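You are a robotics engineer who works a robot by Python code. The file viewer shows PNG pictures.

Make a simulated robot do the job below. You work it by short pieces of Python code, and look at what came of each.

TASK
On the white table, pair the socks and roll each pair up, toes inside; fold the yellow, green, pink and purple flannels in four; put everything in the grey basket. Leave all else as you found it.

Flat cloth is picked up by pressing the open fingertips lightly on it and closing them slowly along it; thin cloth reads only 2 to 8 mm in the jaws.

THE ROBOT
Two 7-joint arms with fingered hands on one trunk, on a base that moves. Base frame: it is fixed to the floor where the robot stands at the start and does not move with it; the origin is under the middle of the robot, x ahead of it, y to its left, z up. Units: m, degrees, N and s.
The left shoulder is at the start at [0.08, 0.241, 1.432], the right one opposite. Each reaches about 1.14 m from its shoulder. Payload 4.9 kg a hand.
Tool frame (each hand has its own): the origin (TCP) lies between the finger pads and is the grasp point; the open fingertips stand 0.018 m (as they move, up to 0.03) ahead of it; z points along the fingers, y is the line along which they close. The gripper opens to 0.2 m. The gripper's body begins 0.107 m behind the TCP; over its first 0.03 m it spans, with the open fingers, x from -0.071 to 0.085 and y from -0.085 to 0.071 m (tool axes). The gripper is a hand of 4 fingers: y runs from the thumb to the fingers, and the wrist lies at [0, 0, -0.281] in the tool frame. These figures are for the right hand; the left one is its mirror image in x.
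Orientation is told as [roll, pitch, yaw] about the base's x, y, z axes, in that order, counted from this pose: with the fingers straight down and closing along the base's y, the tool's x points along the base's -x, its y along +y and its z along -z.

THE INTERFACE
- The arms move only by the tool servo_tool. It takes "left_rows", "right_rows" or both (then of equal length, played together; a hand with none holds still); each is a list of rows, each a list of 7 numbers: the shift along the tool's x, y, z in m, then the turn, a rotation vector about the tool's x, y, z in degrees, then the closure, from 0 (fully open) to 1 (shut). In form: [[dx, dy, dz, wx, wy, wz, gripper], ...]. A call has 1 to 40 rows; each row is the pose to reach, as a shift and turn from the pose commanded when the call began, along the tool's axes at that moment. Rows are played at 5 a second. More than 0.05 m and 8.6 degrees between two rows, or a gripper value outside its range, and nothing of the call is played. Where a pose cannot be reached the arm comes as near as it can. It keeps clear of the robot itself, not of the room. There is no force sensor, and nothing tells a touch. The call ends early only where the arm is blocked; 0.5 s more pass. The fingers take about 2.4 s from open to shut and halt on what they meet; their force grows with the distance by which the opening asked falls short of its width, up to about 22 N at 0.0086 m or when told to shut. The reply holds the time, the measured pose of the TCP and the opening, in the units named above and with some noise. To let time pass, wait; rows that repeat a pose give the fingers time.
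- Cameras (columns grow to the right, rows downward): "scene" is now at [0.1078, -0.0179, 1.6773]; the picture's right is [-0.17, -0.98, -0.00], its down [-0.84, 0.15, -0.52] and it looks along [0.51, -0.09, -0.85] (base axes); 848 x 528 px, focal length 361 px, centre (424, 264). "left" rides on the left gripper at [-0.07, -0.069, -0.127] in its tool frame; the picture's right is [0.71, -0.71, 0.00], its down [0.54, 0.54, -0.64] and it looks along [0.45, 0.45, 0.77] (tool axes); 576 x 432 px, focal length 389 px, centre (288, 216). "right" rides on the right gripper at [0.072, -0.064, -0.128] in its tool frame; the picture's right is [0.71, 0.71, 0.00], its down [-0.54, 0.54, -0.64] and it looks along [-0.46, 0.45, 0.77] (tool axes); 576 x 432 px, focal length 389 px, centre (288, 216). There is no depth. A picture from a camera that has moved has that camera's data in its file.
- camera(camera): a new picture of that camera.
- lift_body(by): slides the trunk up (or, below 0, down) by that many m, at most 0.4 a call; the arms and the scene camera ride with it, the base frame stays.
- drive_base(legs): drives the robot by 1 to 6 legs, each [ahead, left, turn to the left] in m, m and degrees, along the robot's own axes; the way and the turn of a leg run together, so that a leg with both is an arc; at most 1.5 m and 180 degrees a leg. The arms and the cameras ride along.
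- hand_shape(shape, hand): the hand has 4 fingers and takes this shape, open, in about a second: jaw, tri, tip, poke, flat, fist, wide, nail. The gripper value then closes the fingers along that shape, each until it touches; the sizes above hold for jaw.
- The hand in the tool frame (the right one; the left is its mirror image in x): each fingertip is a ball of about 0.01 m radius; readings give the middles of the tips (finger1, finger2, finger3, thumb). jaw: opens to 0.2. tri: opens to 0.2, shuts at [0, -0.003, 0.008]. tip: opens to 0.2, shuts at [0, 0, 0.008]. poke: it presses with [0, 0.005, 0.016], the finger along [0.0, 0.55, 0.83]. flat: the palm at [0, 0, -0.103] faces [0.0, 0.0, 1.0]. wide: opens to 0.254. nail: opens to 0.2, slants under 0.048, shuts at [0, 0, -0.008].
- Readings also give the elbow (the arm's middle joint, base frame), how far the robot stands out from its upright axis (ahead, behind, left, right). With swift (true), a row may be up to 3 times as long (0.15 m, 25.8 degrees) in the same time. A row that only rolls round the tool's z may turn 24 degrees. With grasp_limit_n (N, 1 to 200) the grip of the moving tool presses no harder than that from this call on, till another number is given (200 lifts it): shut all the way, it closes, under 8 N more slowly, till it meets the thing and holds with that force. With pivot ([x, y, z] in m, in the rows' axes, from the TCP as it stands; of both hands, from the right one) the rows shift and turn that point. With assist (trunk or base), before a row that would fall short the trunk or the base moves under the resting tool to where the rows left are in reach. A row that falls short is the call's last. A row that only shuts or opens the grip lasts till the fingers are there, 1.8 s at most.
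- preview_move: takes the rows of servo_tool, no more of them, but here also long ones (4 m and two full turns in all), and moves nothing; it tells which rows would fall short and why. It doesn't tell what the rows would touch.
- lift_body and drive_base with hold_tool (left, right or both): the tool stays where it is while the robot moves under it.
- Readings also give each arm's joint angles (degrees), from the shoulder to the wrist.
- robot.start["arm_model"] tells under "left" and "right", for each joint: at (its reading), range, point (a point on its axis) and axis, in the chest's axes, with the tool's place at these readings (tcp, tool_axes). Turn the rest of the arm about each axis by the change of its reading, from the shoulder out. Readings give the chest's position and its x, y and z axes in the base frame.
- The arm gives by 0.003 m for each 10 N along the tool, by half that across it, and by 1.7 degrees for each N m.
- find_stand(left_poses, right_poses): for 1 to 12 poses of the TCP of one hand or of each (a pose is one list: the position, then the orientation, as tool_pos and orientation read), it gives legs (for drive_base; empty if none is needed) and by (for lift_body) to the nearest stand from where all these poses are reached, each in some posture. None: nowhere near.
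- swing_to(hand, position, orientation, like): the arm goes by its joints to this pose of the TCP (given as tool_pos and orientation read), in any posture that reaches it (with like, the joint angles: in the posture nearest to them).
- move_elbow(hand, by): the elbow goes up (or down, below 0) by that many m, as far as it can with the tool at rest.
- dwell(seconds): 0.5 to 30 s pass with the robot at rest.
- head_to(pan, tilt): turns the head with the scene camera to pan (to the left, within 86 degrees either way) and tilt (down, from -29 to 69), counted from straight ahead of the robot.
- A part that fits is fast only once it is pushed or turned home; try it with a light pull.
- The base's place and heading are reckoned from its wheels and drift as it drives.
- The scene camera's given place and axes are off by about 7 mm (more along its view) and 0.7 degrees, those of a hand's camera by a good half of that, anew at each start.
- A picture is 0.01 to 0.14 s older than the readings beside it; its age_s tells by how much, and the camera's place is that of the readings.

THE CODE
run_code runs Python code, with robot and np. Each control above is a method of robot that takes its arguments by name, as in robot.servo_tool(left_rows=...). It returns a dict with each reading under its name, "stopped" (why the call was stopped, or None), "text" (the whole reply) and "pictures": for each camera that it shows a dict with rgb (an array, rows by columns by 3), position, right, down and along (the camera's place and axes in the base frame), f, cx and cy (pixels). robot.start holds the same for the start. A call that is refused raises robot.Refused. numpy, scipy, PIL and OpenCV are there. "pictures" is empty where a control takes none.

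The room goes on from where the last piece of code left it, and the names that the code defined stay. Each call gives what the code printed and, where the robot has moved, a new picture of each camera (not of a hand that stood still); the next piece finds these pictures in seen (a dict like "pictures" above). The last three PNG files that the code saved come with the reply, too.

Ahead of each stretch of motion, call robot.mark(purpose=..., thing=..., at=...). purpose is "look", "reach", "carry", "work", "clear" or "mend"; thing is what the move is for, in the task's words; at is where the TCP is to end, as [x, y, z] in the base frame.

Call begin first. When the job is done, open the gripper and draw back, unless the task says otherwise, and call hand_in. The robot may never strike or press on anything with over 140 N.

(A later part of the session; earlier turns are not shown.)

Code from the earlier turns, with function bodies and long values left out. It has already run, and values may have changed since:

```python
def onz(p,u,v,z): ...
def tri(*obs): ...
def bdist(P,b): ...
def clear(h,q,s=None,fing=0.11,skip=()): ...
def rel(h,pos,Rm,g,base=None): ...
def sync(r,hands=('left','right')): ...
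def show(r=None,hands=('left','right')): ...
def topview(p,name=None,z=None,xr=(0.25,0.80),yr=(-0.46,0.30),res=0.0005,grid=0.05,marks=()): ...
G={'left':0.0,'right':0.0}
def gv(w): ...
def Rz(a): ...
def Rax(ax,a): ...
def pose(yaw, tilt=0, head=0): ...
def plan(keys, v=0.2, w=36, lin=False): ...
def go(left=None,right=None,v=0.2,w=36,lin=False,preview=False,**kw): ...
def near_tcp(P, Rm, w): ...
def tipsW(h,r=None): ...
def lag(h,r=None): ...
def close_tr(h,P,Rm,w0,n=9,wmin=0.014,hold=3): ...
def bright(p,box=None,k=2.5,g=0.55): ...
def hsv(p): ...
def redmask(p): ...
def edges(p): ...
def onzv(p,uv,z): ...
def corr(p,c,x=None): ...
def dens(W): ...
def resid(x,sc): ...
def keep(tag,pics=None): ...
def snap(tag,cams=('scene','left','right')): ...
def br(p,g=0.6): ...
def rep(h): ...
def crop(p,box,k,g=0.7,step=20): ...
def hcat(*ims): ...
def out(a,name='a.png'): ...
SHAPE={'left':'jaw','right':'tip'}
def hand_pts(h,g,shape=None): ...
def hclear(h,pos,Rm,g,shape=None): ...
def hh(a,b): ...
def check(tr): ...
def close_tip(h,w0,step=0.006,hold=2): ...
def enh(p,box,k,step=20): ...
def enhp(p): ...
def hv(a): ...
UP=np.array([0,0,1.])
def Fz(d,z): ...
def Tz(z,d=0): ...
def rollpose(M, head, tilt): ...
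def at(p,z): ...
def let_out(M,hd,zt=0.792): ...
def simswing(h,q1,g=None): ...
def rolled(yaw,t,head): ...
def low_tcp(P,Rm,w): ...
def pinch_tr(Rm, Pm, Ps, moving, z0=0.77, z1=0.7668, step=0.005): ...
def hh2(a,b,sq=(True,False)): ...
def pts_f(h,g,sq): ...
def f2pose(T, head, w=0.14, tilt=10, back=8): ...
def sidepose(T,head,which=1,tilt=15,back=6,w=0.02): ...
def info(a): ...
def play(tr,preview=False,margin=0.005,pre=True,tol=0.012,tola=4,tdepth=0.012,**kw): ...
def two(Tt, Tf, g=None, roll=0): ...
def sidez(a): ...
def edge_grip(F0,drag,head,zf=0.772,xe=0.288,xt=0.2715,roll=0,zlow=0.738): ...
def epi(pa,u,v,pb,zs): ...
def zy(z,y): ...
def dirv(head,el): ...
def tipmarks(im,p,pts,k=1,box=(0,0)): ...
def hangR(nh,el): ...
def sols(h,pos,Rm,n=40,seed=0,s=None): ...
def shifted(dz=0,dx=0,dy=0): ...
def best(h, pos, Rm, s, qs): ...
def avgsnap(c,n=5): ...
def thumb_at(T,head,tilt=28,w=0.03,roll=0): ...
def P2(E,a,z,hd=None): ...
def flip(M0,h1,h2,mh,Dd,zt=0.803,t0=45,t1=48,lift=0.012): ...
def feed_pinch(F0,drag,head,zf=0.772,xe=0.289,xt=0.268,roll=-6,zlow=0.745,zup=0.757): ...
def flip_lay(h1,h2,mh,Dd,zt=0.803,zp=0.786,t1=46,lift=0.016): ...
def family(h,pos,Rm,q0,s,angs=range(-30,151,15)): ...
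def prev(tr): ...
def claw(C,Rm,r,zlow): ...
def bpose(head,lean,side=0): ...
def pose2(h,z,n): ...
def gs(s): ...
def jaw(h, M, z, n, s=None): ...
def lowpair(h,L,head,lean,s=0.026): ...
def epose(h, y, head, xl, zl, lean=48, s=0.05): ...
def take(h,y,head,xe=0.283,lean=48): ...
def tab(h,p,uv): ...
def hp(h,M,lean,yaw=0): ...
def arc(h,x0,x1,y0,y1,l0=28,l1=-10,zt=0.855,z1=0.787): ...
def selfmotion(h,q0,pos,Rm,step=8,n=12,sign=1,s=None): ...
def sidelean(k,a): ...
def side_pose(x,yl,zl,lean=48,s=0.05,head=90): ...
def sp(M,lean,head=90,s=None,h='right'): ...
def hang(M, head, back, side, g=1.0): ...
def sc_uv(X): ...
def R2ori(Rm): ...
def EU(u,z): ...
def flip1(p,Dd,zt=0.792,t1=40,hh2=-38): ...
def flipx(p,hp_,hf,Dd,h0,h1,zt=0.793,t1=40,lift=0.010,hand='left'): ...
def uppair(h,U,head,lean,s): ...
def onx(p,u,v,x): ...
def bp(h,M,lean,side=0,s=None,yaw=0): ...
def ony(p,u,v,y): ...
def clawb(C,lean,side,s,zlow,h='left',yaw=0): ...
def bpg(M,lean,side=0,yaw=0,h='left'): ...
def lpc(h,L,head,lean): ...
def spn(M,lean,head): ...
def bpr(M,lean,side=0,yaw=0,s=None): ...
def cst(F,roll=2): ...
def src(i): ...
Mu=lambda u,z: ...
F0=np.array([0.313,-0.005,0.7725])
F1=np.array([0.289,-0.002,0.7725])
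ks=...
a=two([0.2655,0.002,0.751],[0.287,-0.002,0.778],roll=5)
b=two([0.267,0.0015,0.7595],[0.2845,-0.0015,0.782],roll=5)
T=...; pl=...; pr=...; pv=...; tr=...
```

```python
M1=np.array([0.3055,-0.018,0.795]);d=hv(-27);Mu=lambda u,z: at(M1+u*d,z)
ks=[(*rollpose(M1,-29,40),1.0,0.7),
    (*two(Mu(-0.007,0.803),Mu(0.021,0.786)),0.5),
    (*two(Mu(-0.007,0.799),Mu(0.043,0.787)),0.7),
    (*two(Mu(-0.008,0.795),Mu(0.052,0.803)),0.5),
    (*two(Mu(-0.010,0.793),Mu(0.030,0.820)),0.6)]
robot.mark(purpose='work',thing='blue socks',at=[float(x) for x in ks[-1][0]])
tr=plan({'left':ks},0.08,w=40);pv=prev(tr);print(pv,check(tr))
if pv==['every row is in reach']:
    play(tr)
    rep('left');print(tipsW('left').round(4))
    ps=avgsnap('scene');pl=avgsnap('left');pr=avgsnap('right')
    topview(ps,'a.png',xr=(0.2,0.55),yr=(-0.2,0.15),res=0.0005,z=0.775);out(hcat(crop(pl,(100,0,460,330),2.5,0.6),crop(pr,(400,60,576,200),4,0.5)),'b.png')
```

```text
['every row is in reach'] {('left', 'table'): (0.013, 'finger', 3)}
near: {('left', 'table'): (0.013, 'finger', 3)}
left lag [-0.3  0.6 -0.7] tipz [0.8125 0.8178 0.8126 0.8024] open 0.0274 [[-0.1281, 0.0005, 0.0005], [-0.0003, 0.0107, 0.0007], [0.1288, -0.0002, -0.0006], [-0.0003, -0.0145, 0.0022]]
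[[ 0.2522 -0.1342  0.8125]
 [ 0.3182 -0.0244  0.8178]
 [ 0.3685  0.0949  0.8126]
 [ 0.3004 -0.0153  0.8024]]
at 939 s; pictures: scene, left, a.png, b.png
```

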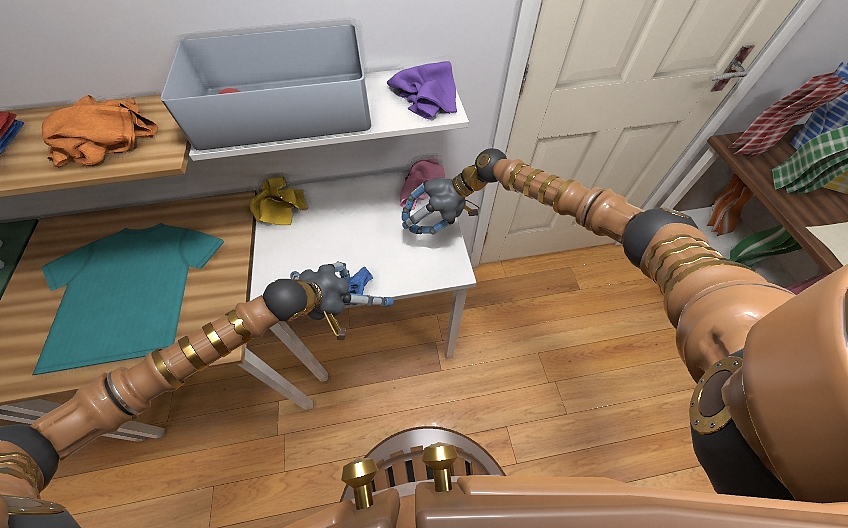

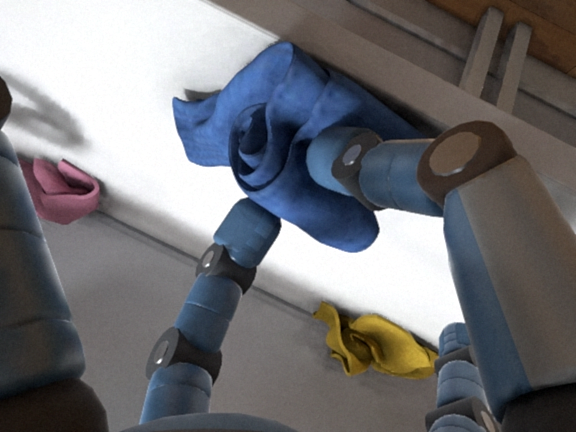

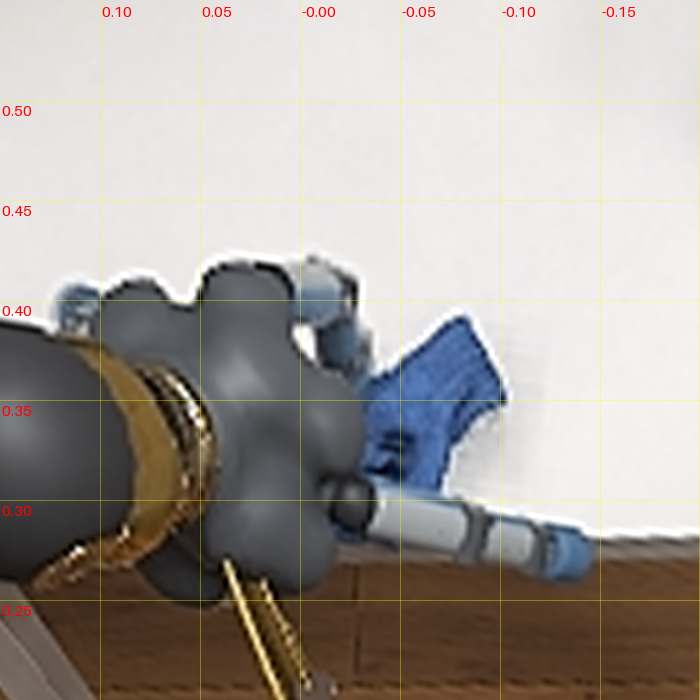

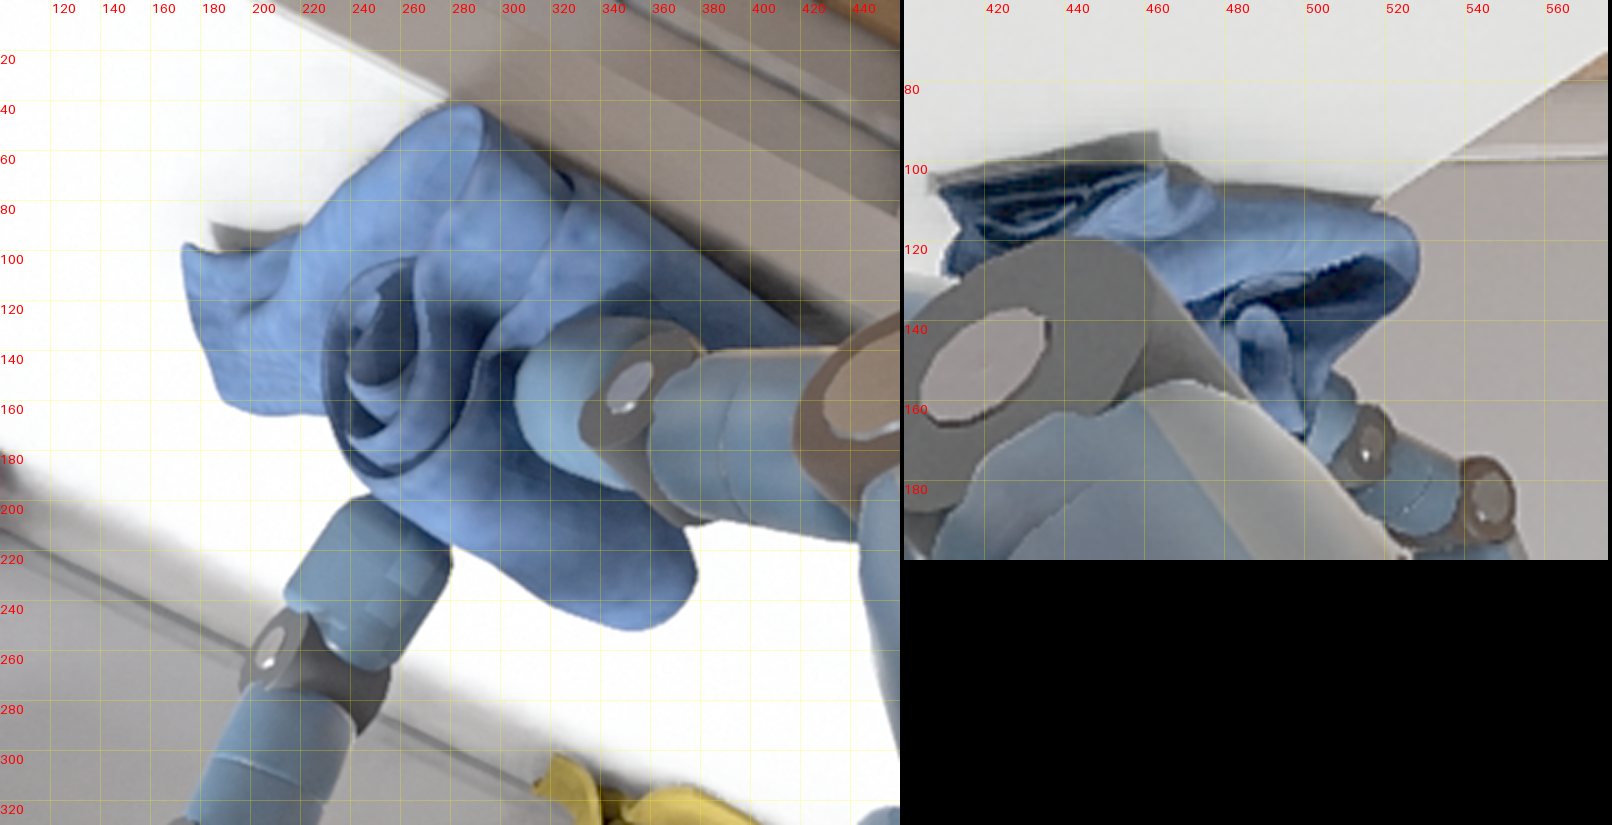

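```python
print(tri((pr,500,167),(pl,255,190)),tri((pr,487,137),(pl,262,104)),tri((pr,465,102),(pl,174,97)),tri((pr,528,122),(pl,290,45)))
for uv in[(255,190),(355,250),(378,225),(290,45),(420,133)]:
    print(uv,[(z,onz(pl,*uv,z).round(3)[:2].tolist()) for z in(0.775,0.79,0.805,0.815)])
pl2=avgsnap('left');r=robot.camera(camera='left');print(r['left_fingertips'],r['left_opening'],G)
out(crop(ps,(290,240,410,330),8,0.7,10),'a.png')
```

```text
(array([ 0.3017, -0.037 ,  0.8119]), [0.0079, 0.0079]) (array([ 0.3115, -0.0491,  0.7786]), [0.0021, 0.0021]) (array([ 0.3516, -0.1018,  0.7685]), [0.0017, 0.0017]) (array([ 0.2787, -0.0474,  0.7681]), [0.0013, 0.0013])
(255, 190) [(0.775, [0.405, -0.041]), (0.79, [0.371, -0.039]), (0.805, [0.336, -0.037]), (0.815, [0.313, -0.035])]
(355, 250) [(0.775, [0.422, 0.041]), (0.79, [0.385, 0.032]), (0.805, [0.348, 0.023]), (0.815, [0.324, 0.017])]
(378, 225) [(0.775, [0.37, 0.036]), (0.79, [0.34, 0.027]), (0.805, [0.311, 0.019]), (0.815, [0.291, 0.013])]
(290, 45) [(0.775, [0.273, -0.045]), (0.79, [0.257, -0.042]), (0.805, [0.242, -0.039]), (0.815, [0.231, -0.037])]
(420, 133) [(0.775, [0.283, 0.014]), (0.79, [0.266, 0.008]), (0.805, [0.249, 0.003]), (0.815, [0.237, -0.001])]
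Traceback (most recent call last):
  File "code352", line 5, in <module>
    pl2=avgsnap('left');r=robot.camera(camera='left');print(r['left_fingertips'],r['left_opening'],G)
                                                            ~^^^^^^^^^^^^^^^^^^^
KeyError: 'left_fingertips'
at 939 s; pictures: none, as the robot has not moved
```

```python
ks=[(*two(Mu(-0.004,0.799),Mu(0.040,0.824)),0.6),
    (*two(Mu(0.012,0.790),Mu(0.052,0.820)),0.7),
    (*two(Mu(-0.016,0.797),Mu(0.028,0.818)),0.8)]
tr=plan({'left':ks},0.08,w=40);pv=prev(tr);print(pv,check(tr))
if pv==['every row is in reach']:
    play(tr)
    rep('left');print(tipsW('left').round(4))
    ps=avgsnap('scene');pl=avgsnap('left');pr=avgsnap('right')
    topview(ps,'a.png',xr=(0.2,0.55),yr=(-0.2,0.15),res=0.0005,z=0.775);out(hcat(crop(pl,(100,0,460,330),2.5,0.6),crop(pr,(400,60,576,200),4,0.5)),'b.png')
```

```text
['every row is in reach'] {('left', 'table'): (0.017, 'finger', 6)}
near: {('left', 'table'): (0.017, 'finger', 6)}
left lag [ 0.7 -0.1 -1.3] tipz [0.826  0.8162 0.8235 0.7961] open 0.0284 [[-0.1455, 0.0002, -0.0139], [0.0, 0.0245, 0.0086], [0.1439, -0.0001, -0.0112], [-0.0005, -0.0247, 0.0074]]
[[ 0.2371 -0.1462  0.826 ]
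 [ 0.3315 -0.0311  0.8162]
 [ 0.3697  0.111   0.8235]
 [ 0.2913 -0.011   0.7961]]
at 943 s; pictures: scene, left, a.png, b.png
```

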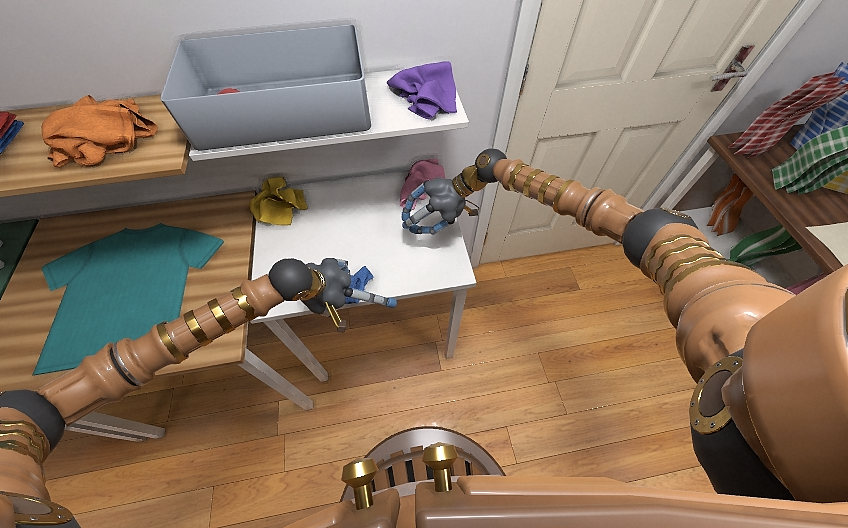

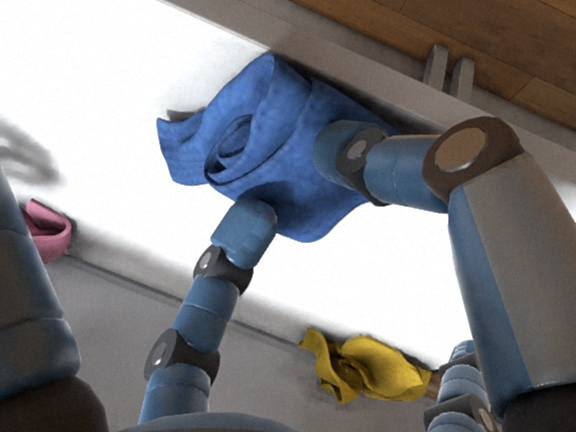

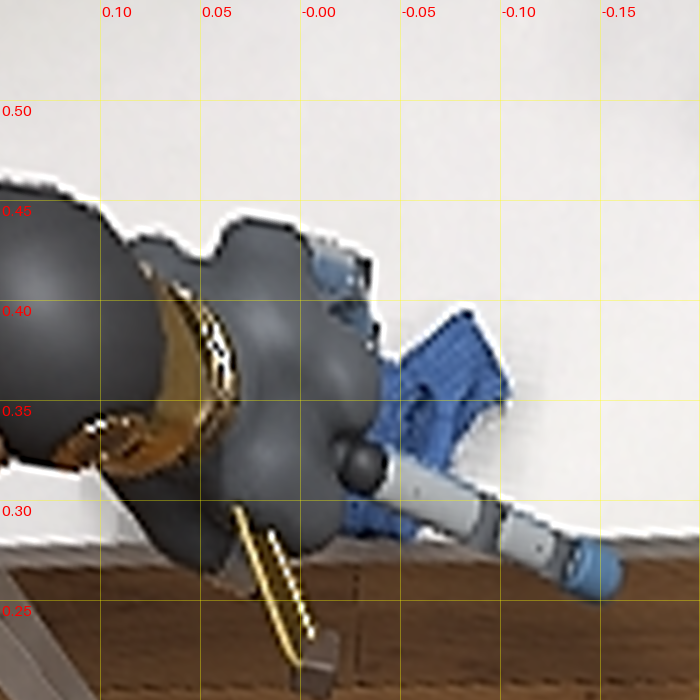

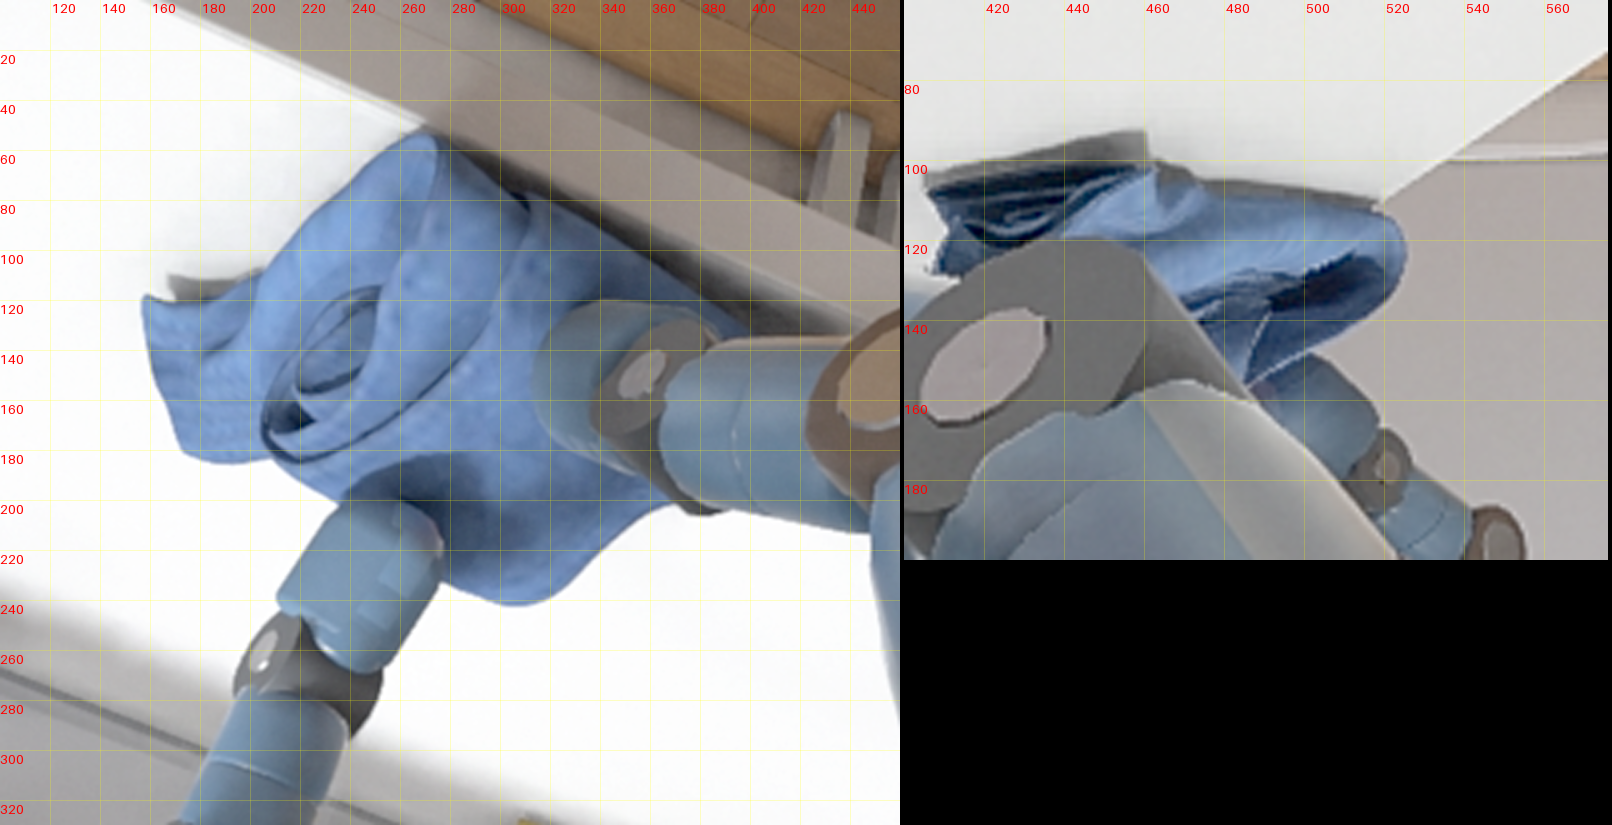

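```python
F0=np.array([0.325,-0.028,0.7755]);F1=np.array([0.287,-0.022,0.7755])
ks=[(*two([0.277,-0.012,0.802],at(F0+[0.002,0,0],0.800),roll=1),0.5),(*two([0.262,-0.010,0.795],F0,roll=2),0.7),(*two([0.250,-0.008,0.772],F0+(F1-F0)*0.15,roll=3),0.6),(*two([0.238,-0.008,0.752],F0+(F1-F0)*0.6,roll=5),0.6),(*two([0.232,-0.008,0.742],F1,roll=6),0.6),(*two([0.245,-0.012,0.738],F1+[0,0,0.001],roll=6),0.5),(*two([0.263,-0.017,0.740],F1+[0,0,0.002],roll=6),0.6)]
robot.mark(purpose='work',thing='blue socks',at=[float(x) for x in ks[-1][0]])
tr=plan({'left':ks},0.08,w=40);pv=prev(tr);print(pv,len(tr['left']),check(tr))
if pv==['every row is in reach']:
    play(tr)
    rep('left');print(tipsW('left').round(4))
    ps=avgsnap('scene');pl=avgsnap('left');pr=avgsnap('right')
    topview(ps,'a.png',xr=(0.2,0.55),yr=(-0.2,0.15),res=0.0005,z=0.775);out(hcat(crop(pl,(100,30,460,360),2.5,0.6),crop(pr,(420,60,576,200),4,0.5)),'b.png')
```

```text
['every row is in reach'] 23 {('left', 'table'): (-0.005, 'side', 22)}
near: {('left', 'table'): (-0.005, 'side', 22)}
left lag [ 0.9 -0.7 -0.9] tipz [0.7607 0.778  0.7747 0.7457] open 0.0323 [[-0.1447, -0.0001, -0.0109], [-0.0004, 0.0221, 0.005], [0.1421, 0.0006, -0.0089], [0.0, -0.0166, 0.0047]]
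[[ 0.2429 -0.1624  0.7607]
 [ 0.2852 -0.0228  0.778 ]
 [ 0.2789  0.1218  0.7747]
 [ 0.2642 -0.0183  0.7457]]
at 949 s; pictures: scene, left, a.png, b.png
```

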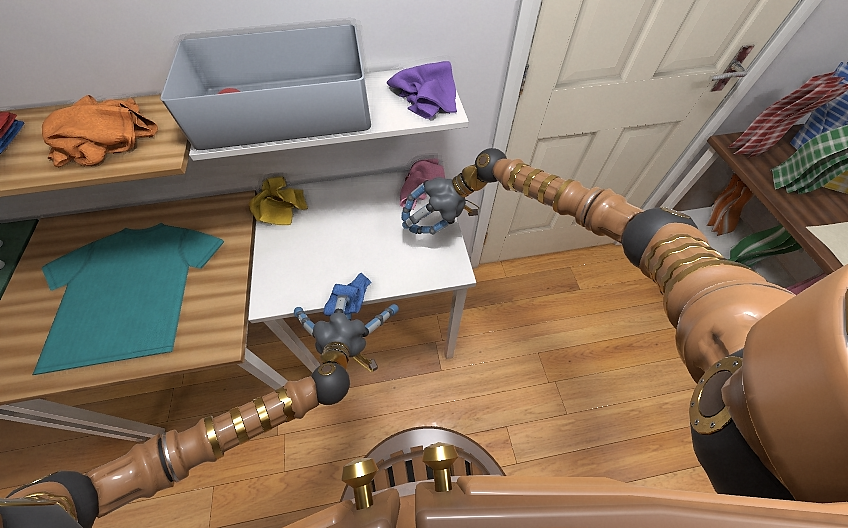

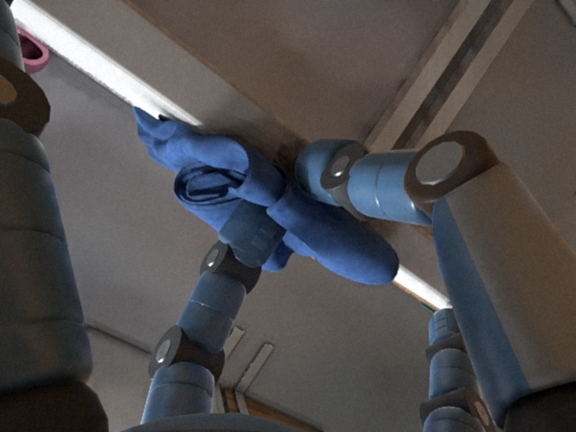

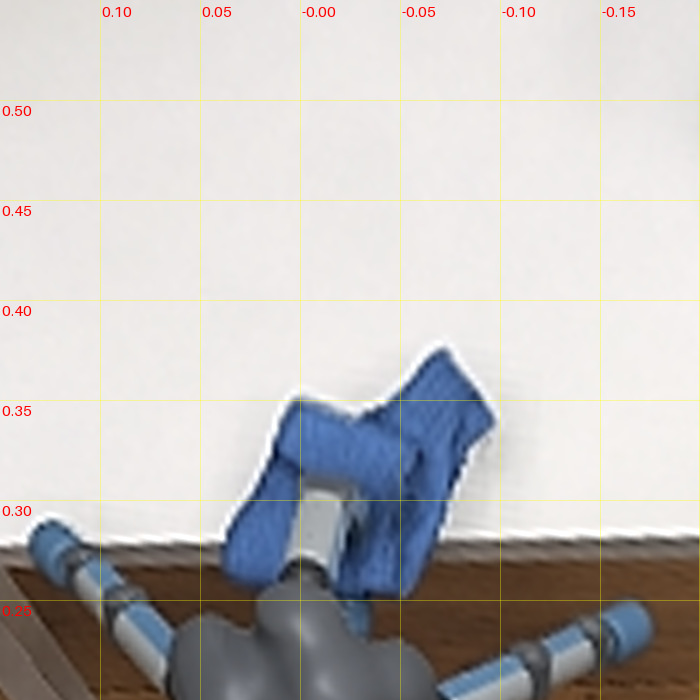

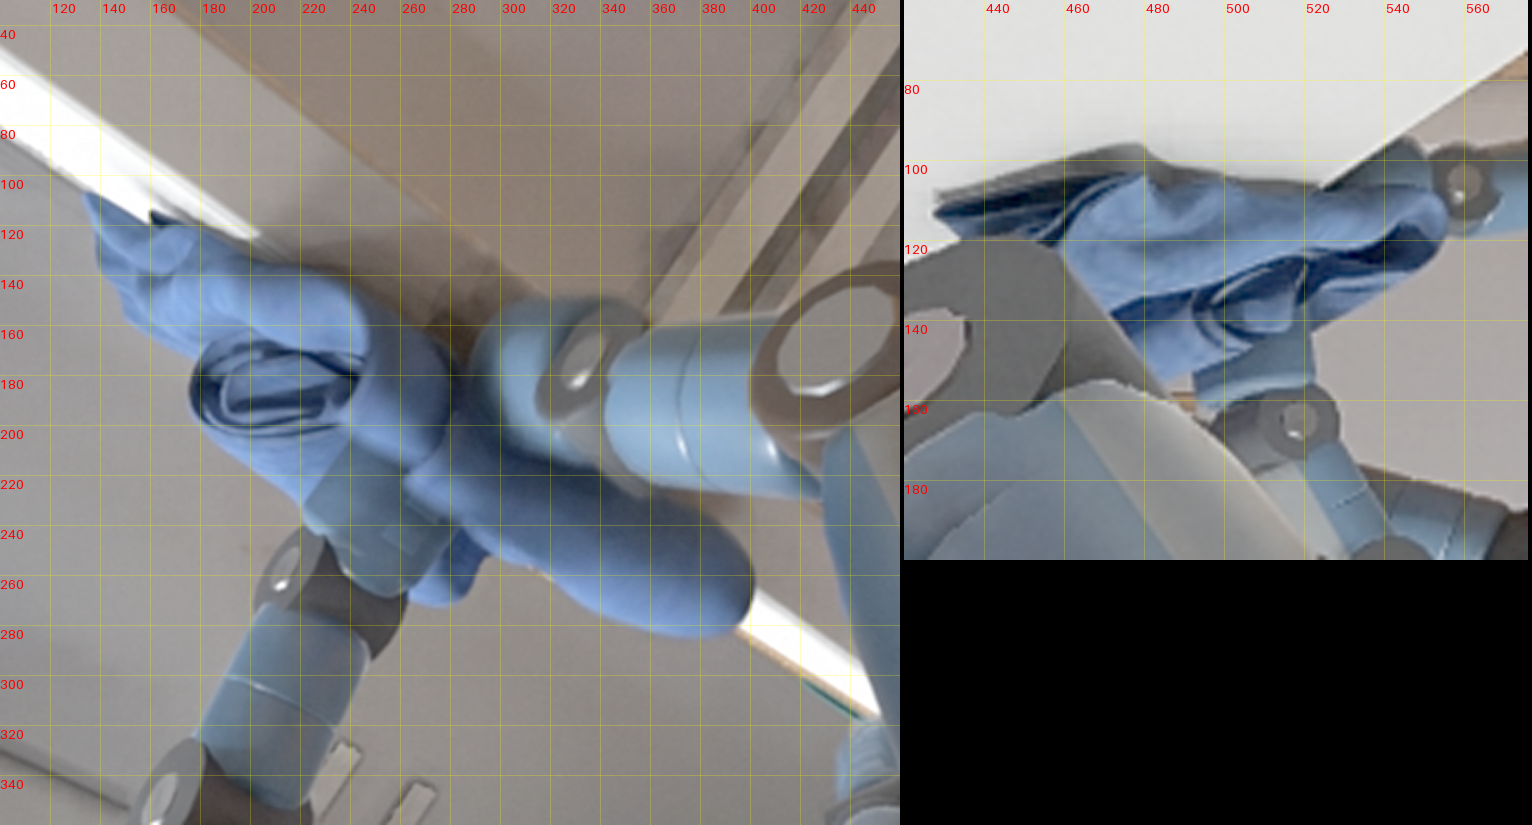

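```python
a=two([0.2665,-0.019,0.752],[0.287,-0.023,0.776],roll=6)
b=two([0.2685,-0.0195,0.7585],[0.2855,-0.023,0.779],roll=6)
robot.mark(purpose='work',thing='blue socks',at=[float(x) for x in b[0]])
go(left=[(*a,0.5),(*b,0.4),(b[0],b[1],1.0,0.8)],v=0.08,w=40)
rep('left');T=tipsW('left');print(T.round(4),np.linalg.norm(T[1]-T[3]))
ps=avgsnap('scene');pr=avgsnap('right');pl=avgsnap('left');out(hcat(crop(pl,(130,30,460,360),2.5,0.6),crop(pr,(440,80,576,200),5,0.5)),'c.png')
topview(ps,'a.png',xr=(0.2,0.55),yr=(-0.2,0.15),res=0.0005,z=0.78)
fl=[(*rollpose([0.272,-0.020,0.785],-14,-42),1.0,0.5),(*rollpose([0.277,-0.023,0.806],-20,-22),1.0),(*rollpose([0.298,-0.033,0.820],-27,3),1.0),(*rollpose([0.326,-0.048,0.814],-33,24),1.0),(*rollpose([0.348,-0.062,0.797],-38,38),1.0)]
tr=plan({'left':fl},0.08);pv=prev(tr);print(pv,check(tr))
```

```text
near: {('left', 'table'): (-0.003, 'side', 0)}
left lag [ 0.8 -0.2 -0.6] tipz [0.7621 0.7813 0.778  0.7643] open 0.0211 [[-0.1162, 0.0003, 0.0057], [0.0005, 0.0141, 0.0042], [0.1153, 0.0005, 0.0052], [-0.0006, -0.0091, 0.0031]]
[[ 0.2623 -0.1364  0.7621]
 [ 0.2839 -0.0225  0.7813]
 [ 0.2898  0.0929  0.778 ]
 [ 0.2682 -0.0206  0.7643]] 0.023252096679654475
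['every row is in reach'] {('left', 'table'): (0.005, 'finger', 0)}
at 951 s; pictures: scene, left, c.png, a.png
```

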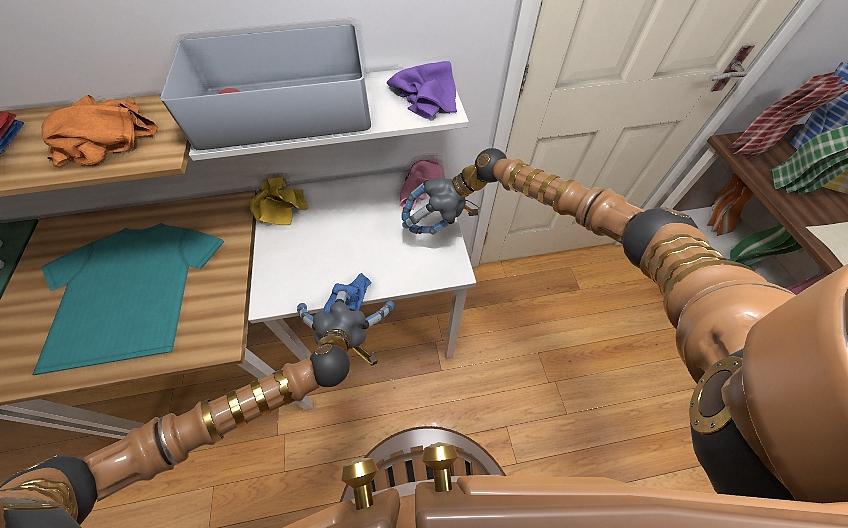

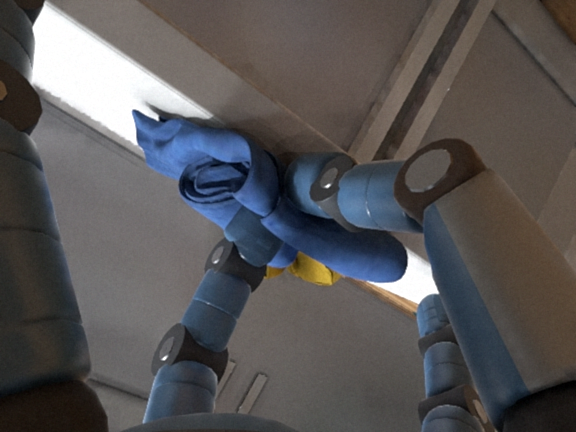

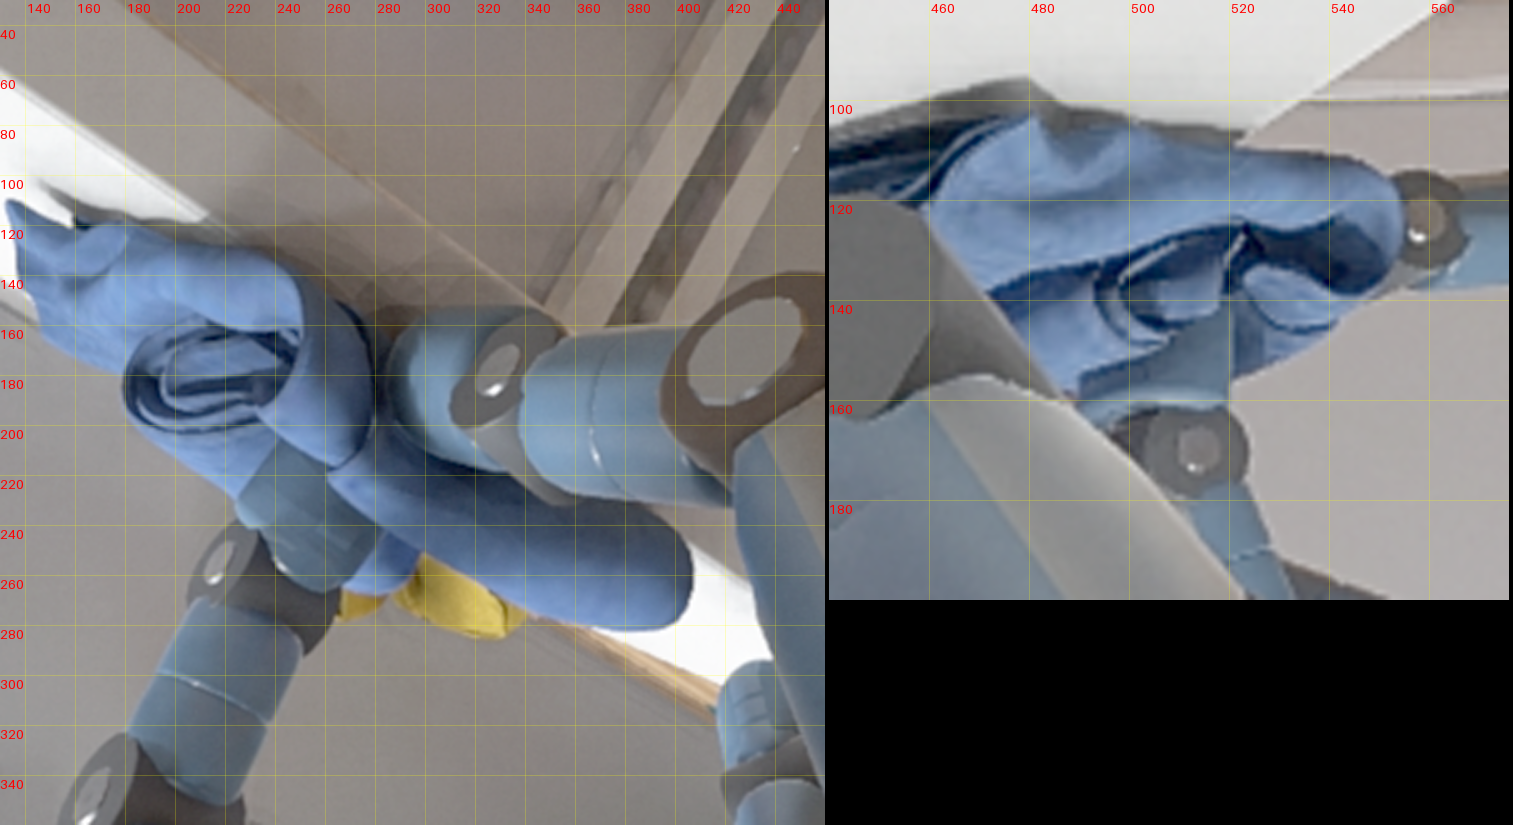

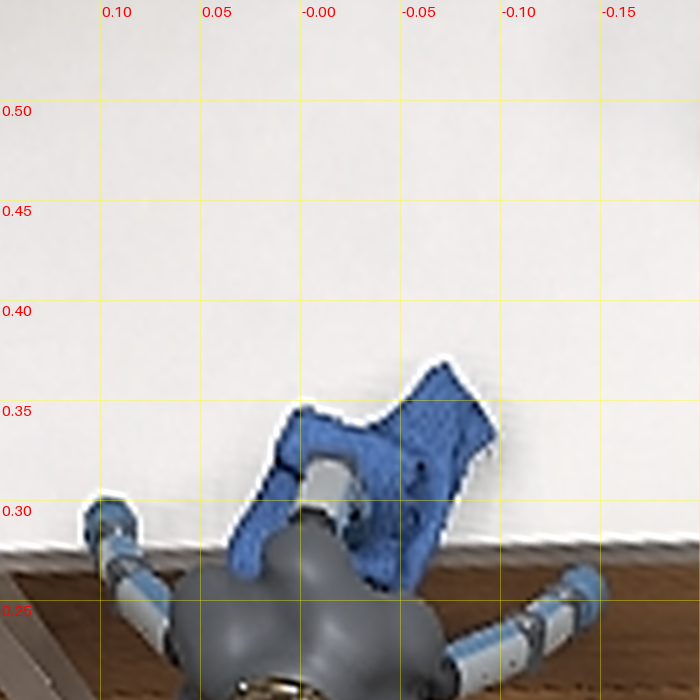

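```python
fl=[(*rollpose([0.273,-0.021,0.785],-14,-42),1.0,0.5),(*rollpose([0.278,-0.024,0.805],-20,-22),1.0),(*rollpose([0.298,-0.034,0.817],-26,3),1.0),(*rollpose([0.323,-0.048,0.812],-31,24),1.0),(*rollpose([0.343,-0.061,0.797],-35,38),1.0)]
robot.mark(purpose='work',thing='blue socks',at=[float(x) for x in fl[-1][0]])
tr=plan({'left':fl},0.08);pv=prev(tr);print(pv,check(tr))
if pv==['every row is in reach']:
    play(tr)
    rep('left');T=tipsW('left');print(T.round(4),np.linalg.norm(T[1]-T[3]))
    ps=avgsnap('scene');pl=avgsnap('left');pr=avgsnap('right')
    topview(ps,'a.png',xr=(0.2,0.55),yr=(-0.2,0.15),res=0.0005,z=0.78);out(hcat(crop(pl,(100,30,460,360),2.5,0.6),crop(pr,(380,40,576,200),4,0.5)),'b.png')
```

```text
['every row is in reach'] {('left', 'table'): (0.004, 'finger', 0)}
near: {('left', 'table'): (0.004, 'finger', 0)}
left lag [ 0.4 -1.8 -0.3] tipz [0.7954 0.7912 0.7962 0.8035] open 0.0185 [[-0.1145, 0.0001, 0.0065], [0.0013, 0.0111, 0.0033], [0.1153, 0.0005, 0.0052], [-0.0004, -0.0111, 0.0049]]
[[ 0.2769 -0.156   0.7954]
 [ 0.3522 -0.0674  0.7912]
 [ 0.4099  0.0313  0.7962]
 [ 0.336  -0.0582  0.8035]] 0.022322410264126947
at 956 s; pictures: scene, left, a.png, b.png
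```

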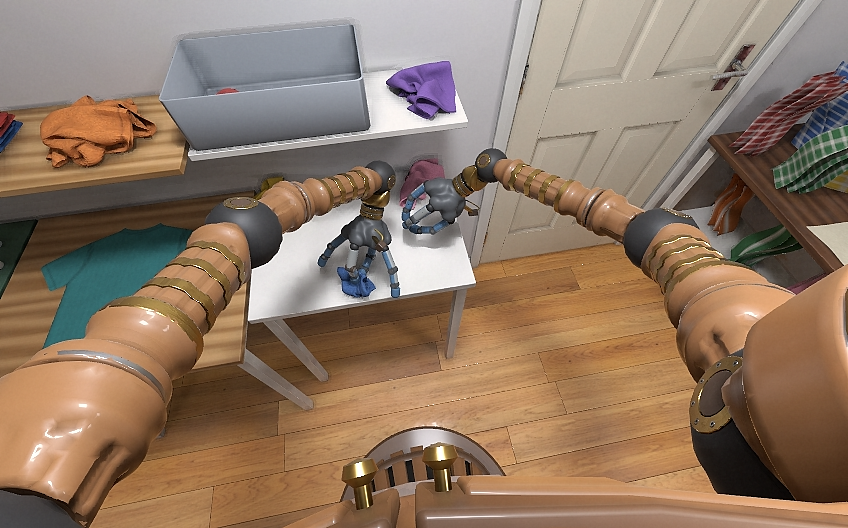

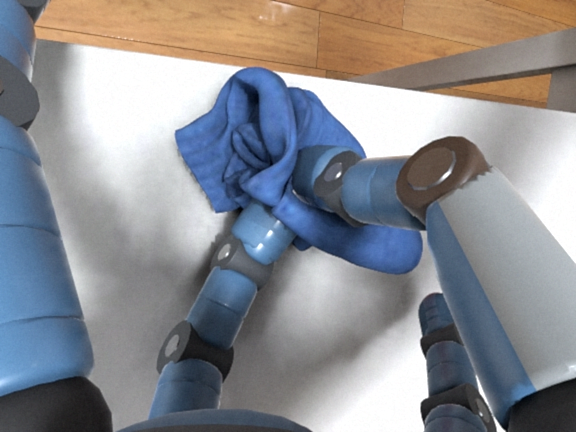

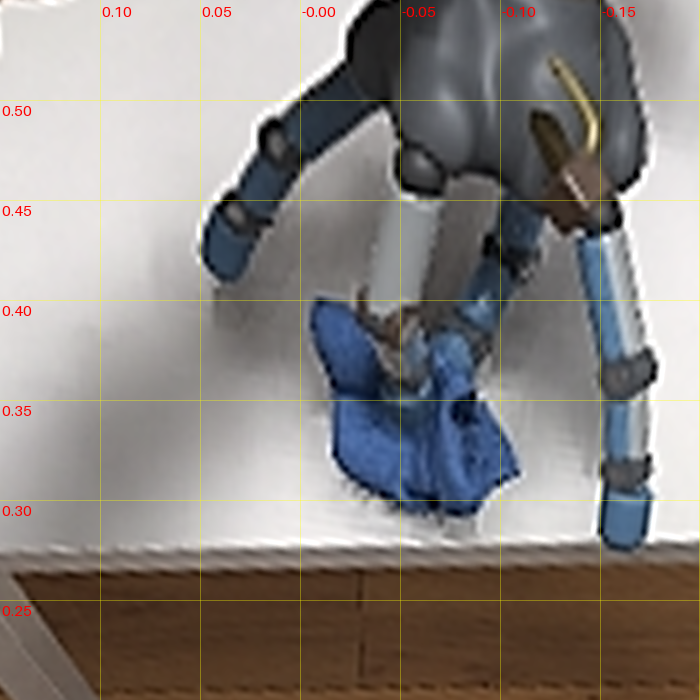

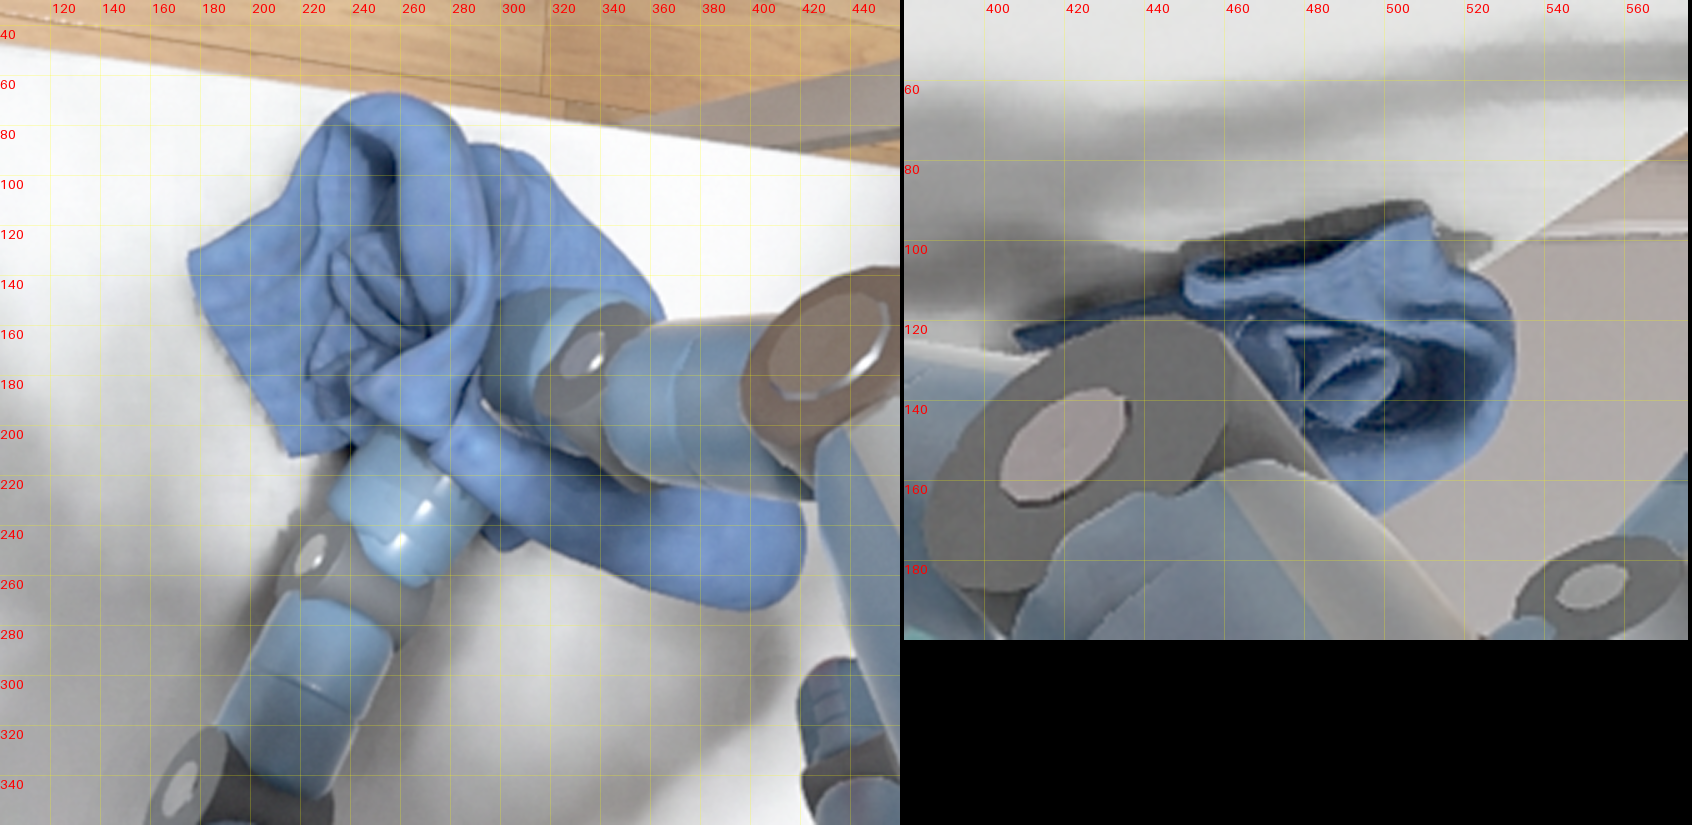

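```python
M1=np.array([0.344,-0.067,0.793]);d=hv(-38);Mu=lambda u,z: at(M1+u*d,z)
ks=[(*rollpose(M1,-37,40),1.0,0.4),
    (*two(Mu(-0.007,0.801),Mu(0.021,0.784)),0.5),
    (*two(Mu(-0.005,0.797),Mu(0.045,0.784)),0.7),
    (*two(Mu(-0.002,0.794),Mu(0.060,0.800)),0.6),
    (*two(Mu(-0.012,0.850),Mu(0.060,0.858)),0.9)]
robot.mark(purpose='clear',thing='blue socks',at=[float(x) for x in ks[-1][0]])
tr=plan({'left':ks},0.08,w=40);pv=prev(tr);print(pv,check(tr))
if pv==['every row is in reach']:
    play(tr)
    rep('left');print(tipsW('left').round(4))
    ps=avgsnap('scene');pl=avgsnap('left');pr=avgsnap('right')
    topview(pl,'a.png',xr=(0.25,0.45),yr=(-0.15,0.05),res=0.0003,z=0.78,grid=0.02);out(hcat(crop(pl,(100,0,460,330),2.5,0.6),crop(pr,(380,40,576,200),4,0.5)),'b.png')
```

```text
['every row is in reach'] {('left', 'table'): (0.011, 'finger', 1)}
near: {('left', 'table'): (0.011, 'finger', 1)}
left lag [-0.9  0.4 -0.4] tipz [0.8743 0.8565 0.875  0.8494] open 0.0515 [[-0.1457, 0.0003, -0.0127], [0.0002, 0.0363, 0.009], [0.1464, -0.0001, -0.0135], [0.0004, -0.0365, 0.0084]]
[[ 0.2702 -0.1945  0.8743]
 [ 0.3905 -0.1036  0.8565]
 [ 0.4508  0.035   0.875 ]
 [ 0.3338 -0.0585  0.8494]]
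at 960 s; pictures: scene, left, a.png, b.png
```

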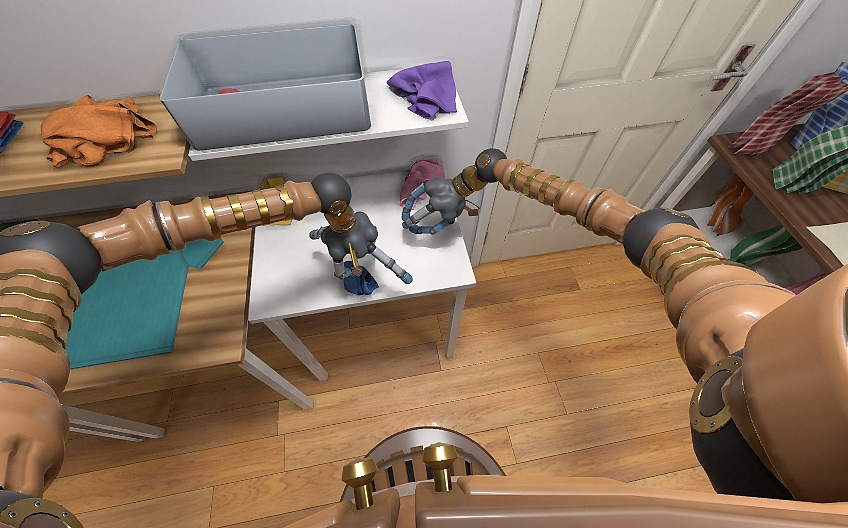

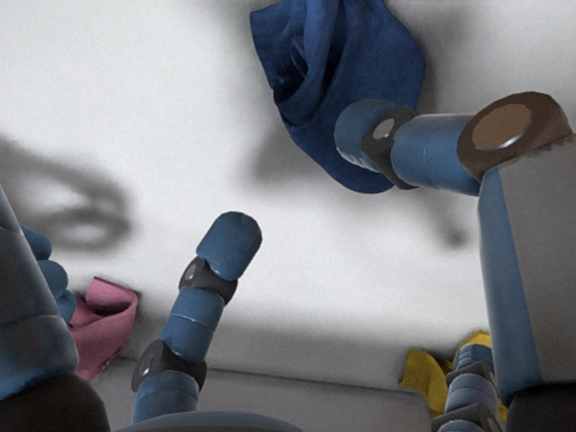

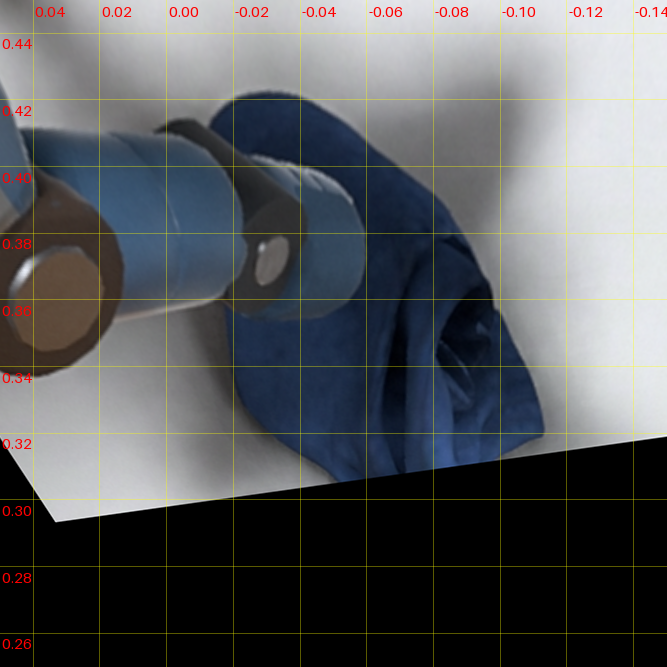

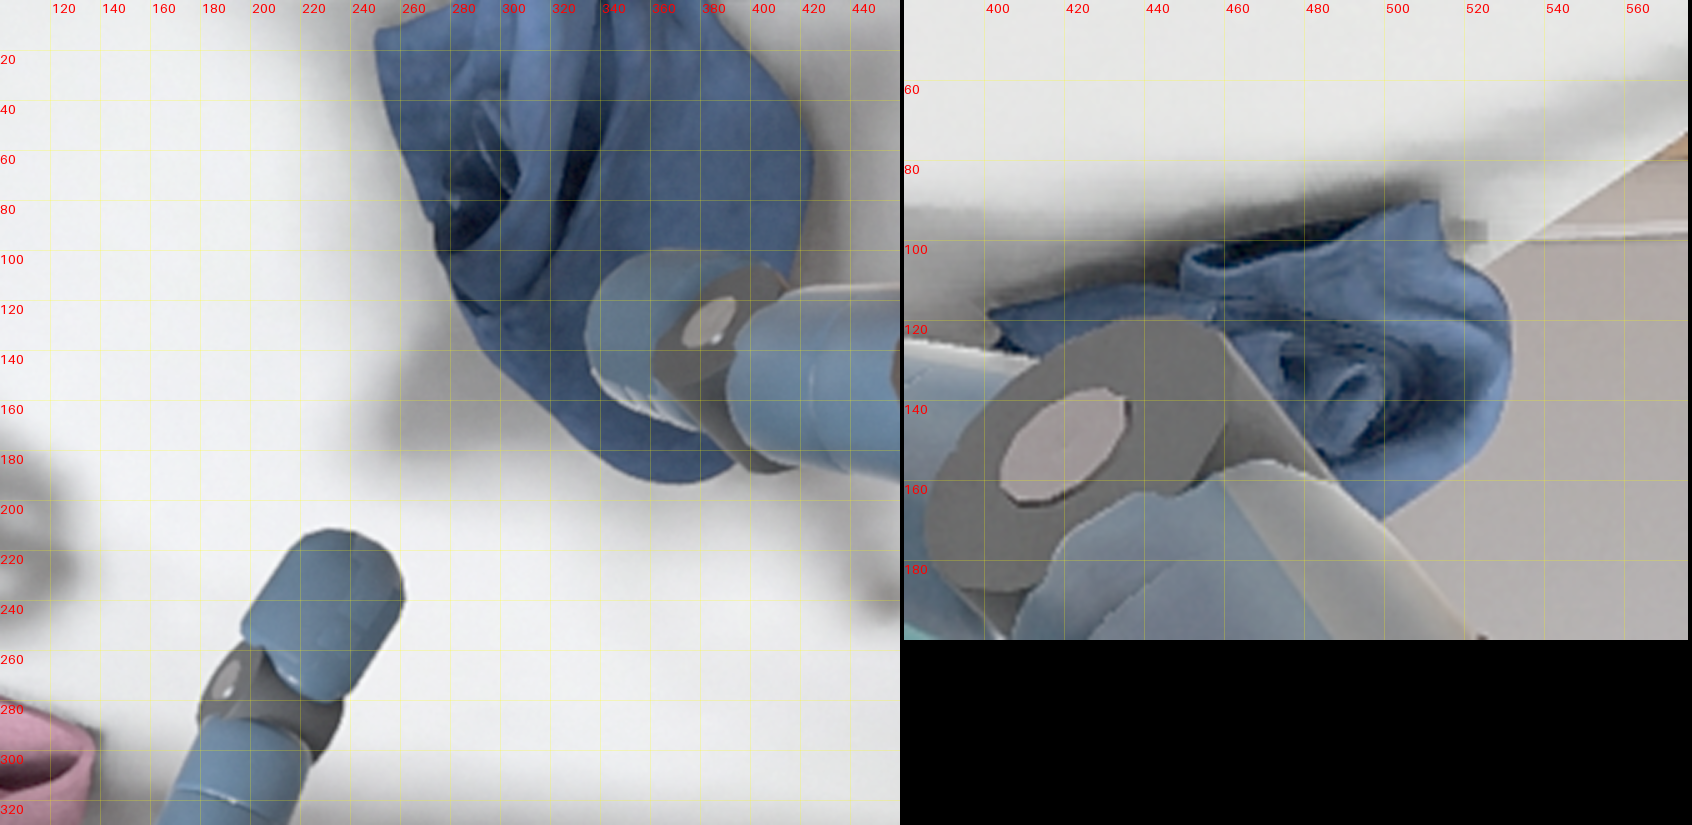

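```python
C=np.array([0.348,-0.057])
robot.mark(purpose='reach',thing='blue socks',at=[0.348,-0.057,0.782])
r=robot.hand_shape(shape='jaw',hand='left');SHAPE['left']='jaw';sync(r,hands=());G['left']=0.0
k0=clawb(C,0,0,0.135,0.835,yaw=62);k1=clawb(C,0,0,0.125,0.776,yaw=62)
tr=plan({'left':[k0,(*k1,0.8)]},0.12,w=42);pv=prev(tr);print(pv,check(tr))
if pv==['every row is in reach']:
    play(tr);rep('left');T=tipsW('left');print(T.round(4))
    ps=avgsnap('scene');pl=avgsnap('left')
    topview(pl,'a.png',xr=(0.25,0.45),yr=(-0.15,0.05),res=0.0003,z=0.775,grid=0.02,marks=T)
```

```text
['every row is in reach'] {('left', 'table'): (0.003, 'finger', 10)}
near: {('left', 'table'): (0.003, 'finger', 10)}
left lag [-0.4 -0.6 -0.6] tipz [0.7764 0.7754 0.7749 0.7756] open 0.1535 [[-0.0876, -0.0003, 0.0075], [-0.0006, 0.0873, 0.0079], [0.0871, -0.0004, 0.008], [-0.0002, -0.0883, 0.008]]
[[ 0.3726 -0.1416  0.7764]
 [ 0.4313 -0.033   0.7754]
 [ 0.322   0.0256  0.7749]
 [ 0.2631 -0.0834  0.7756]]
at 964 s; pictures: scene, left, a.png
```

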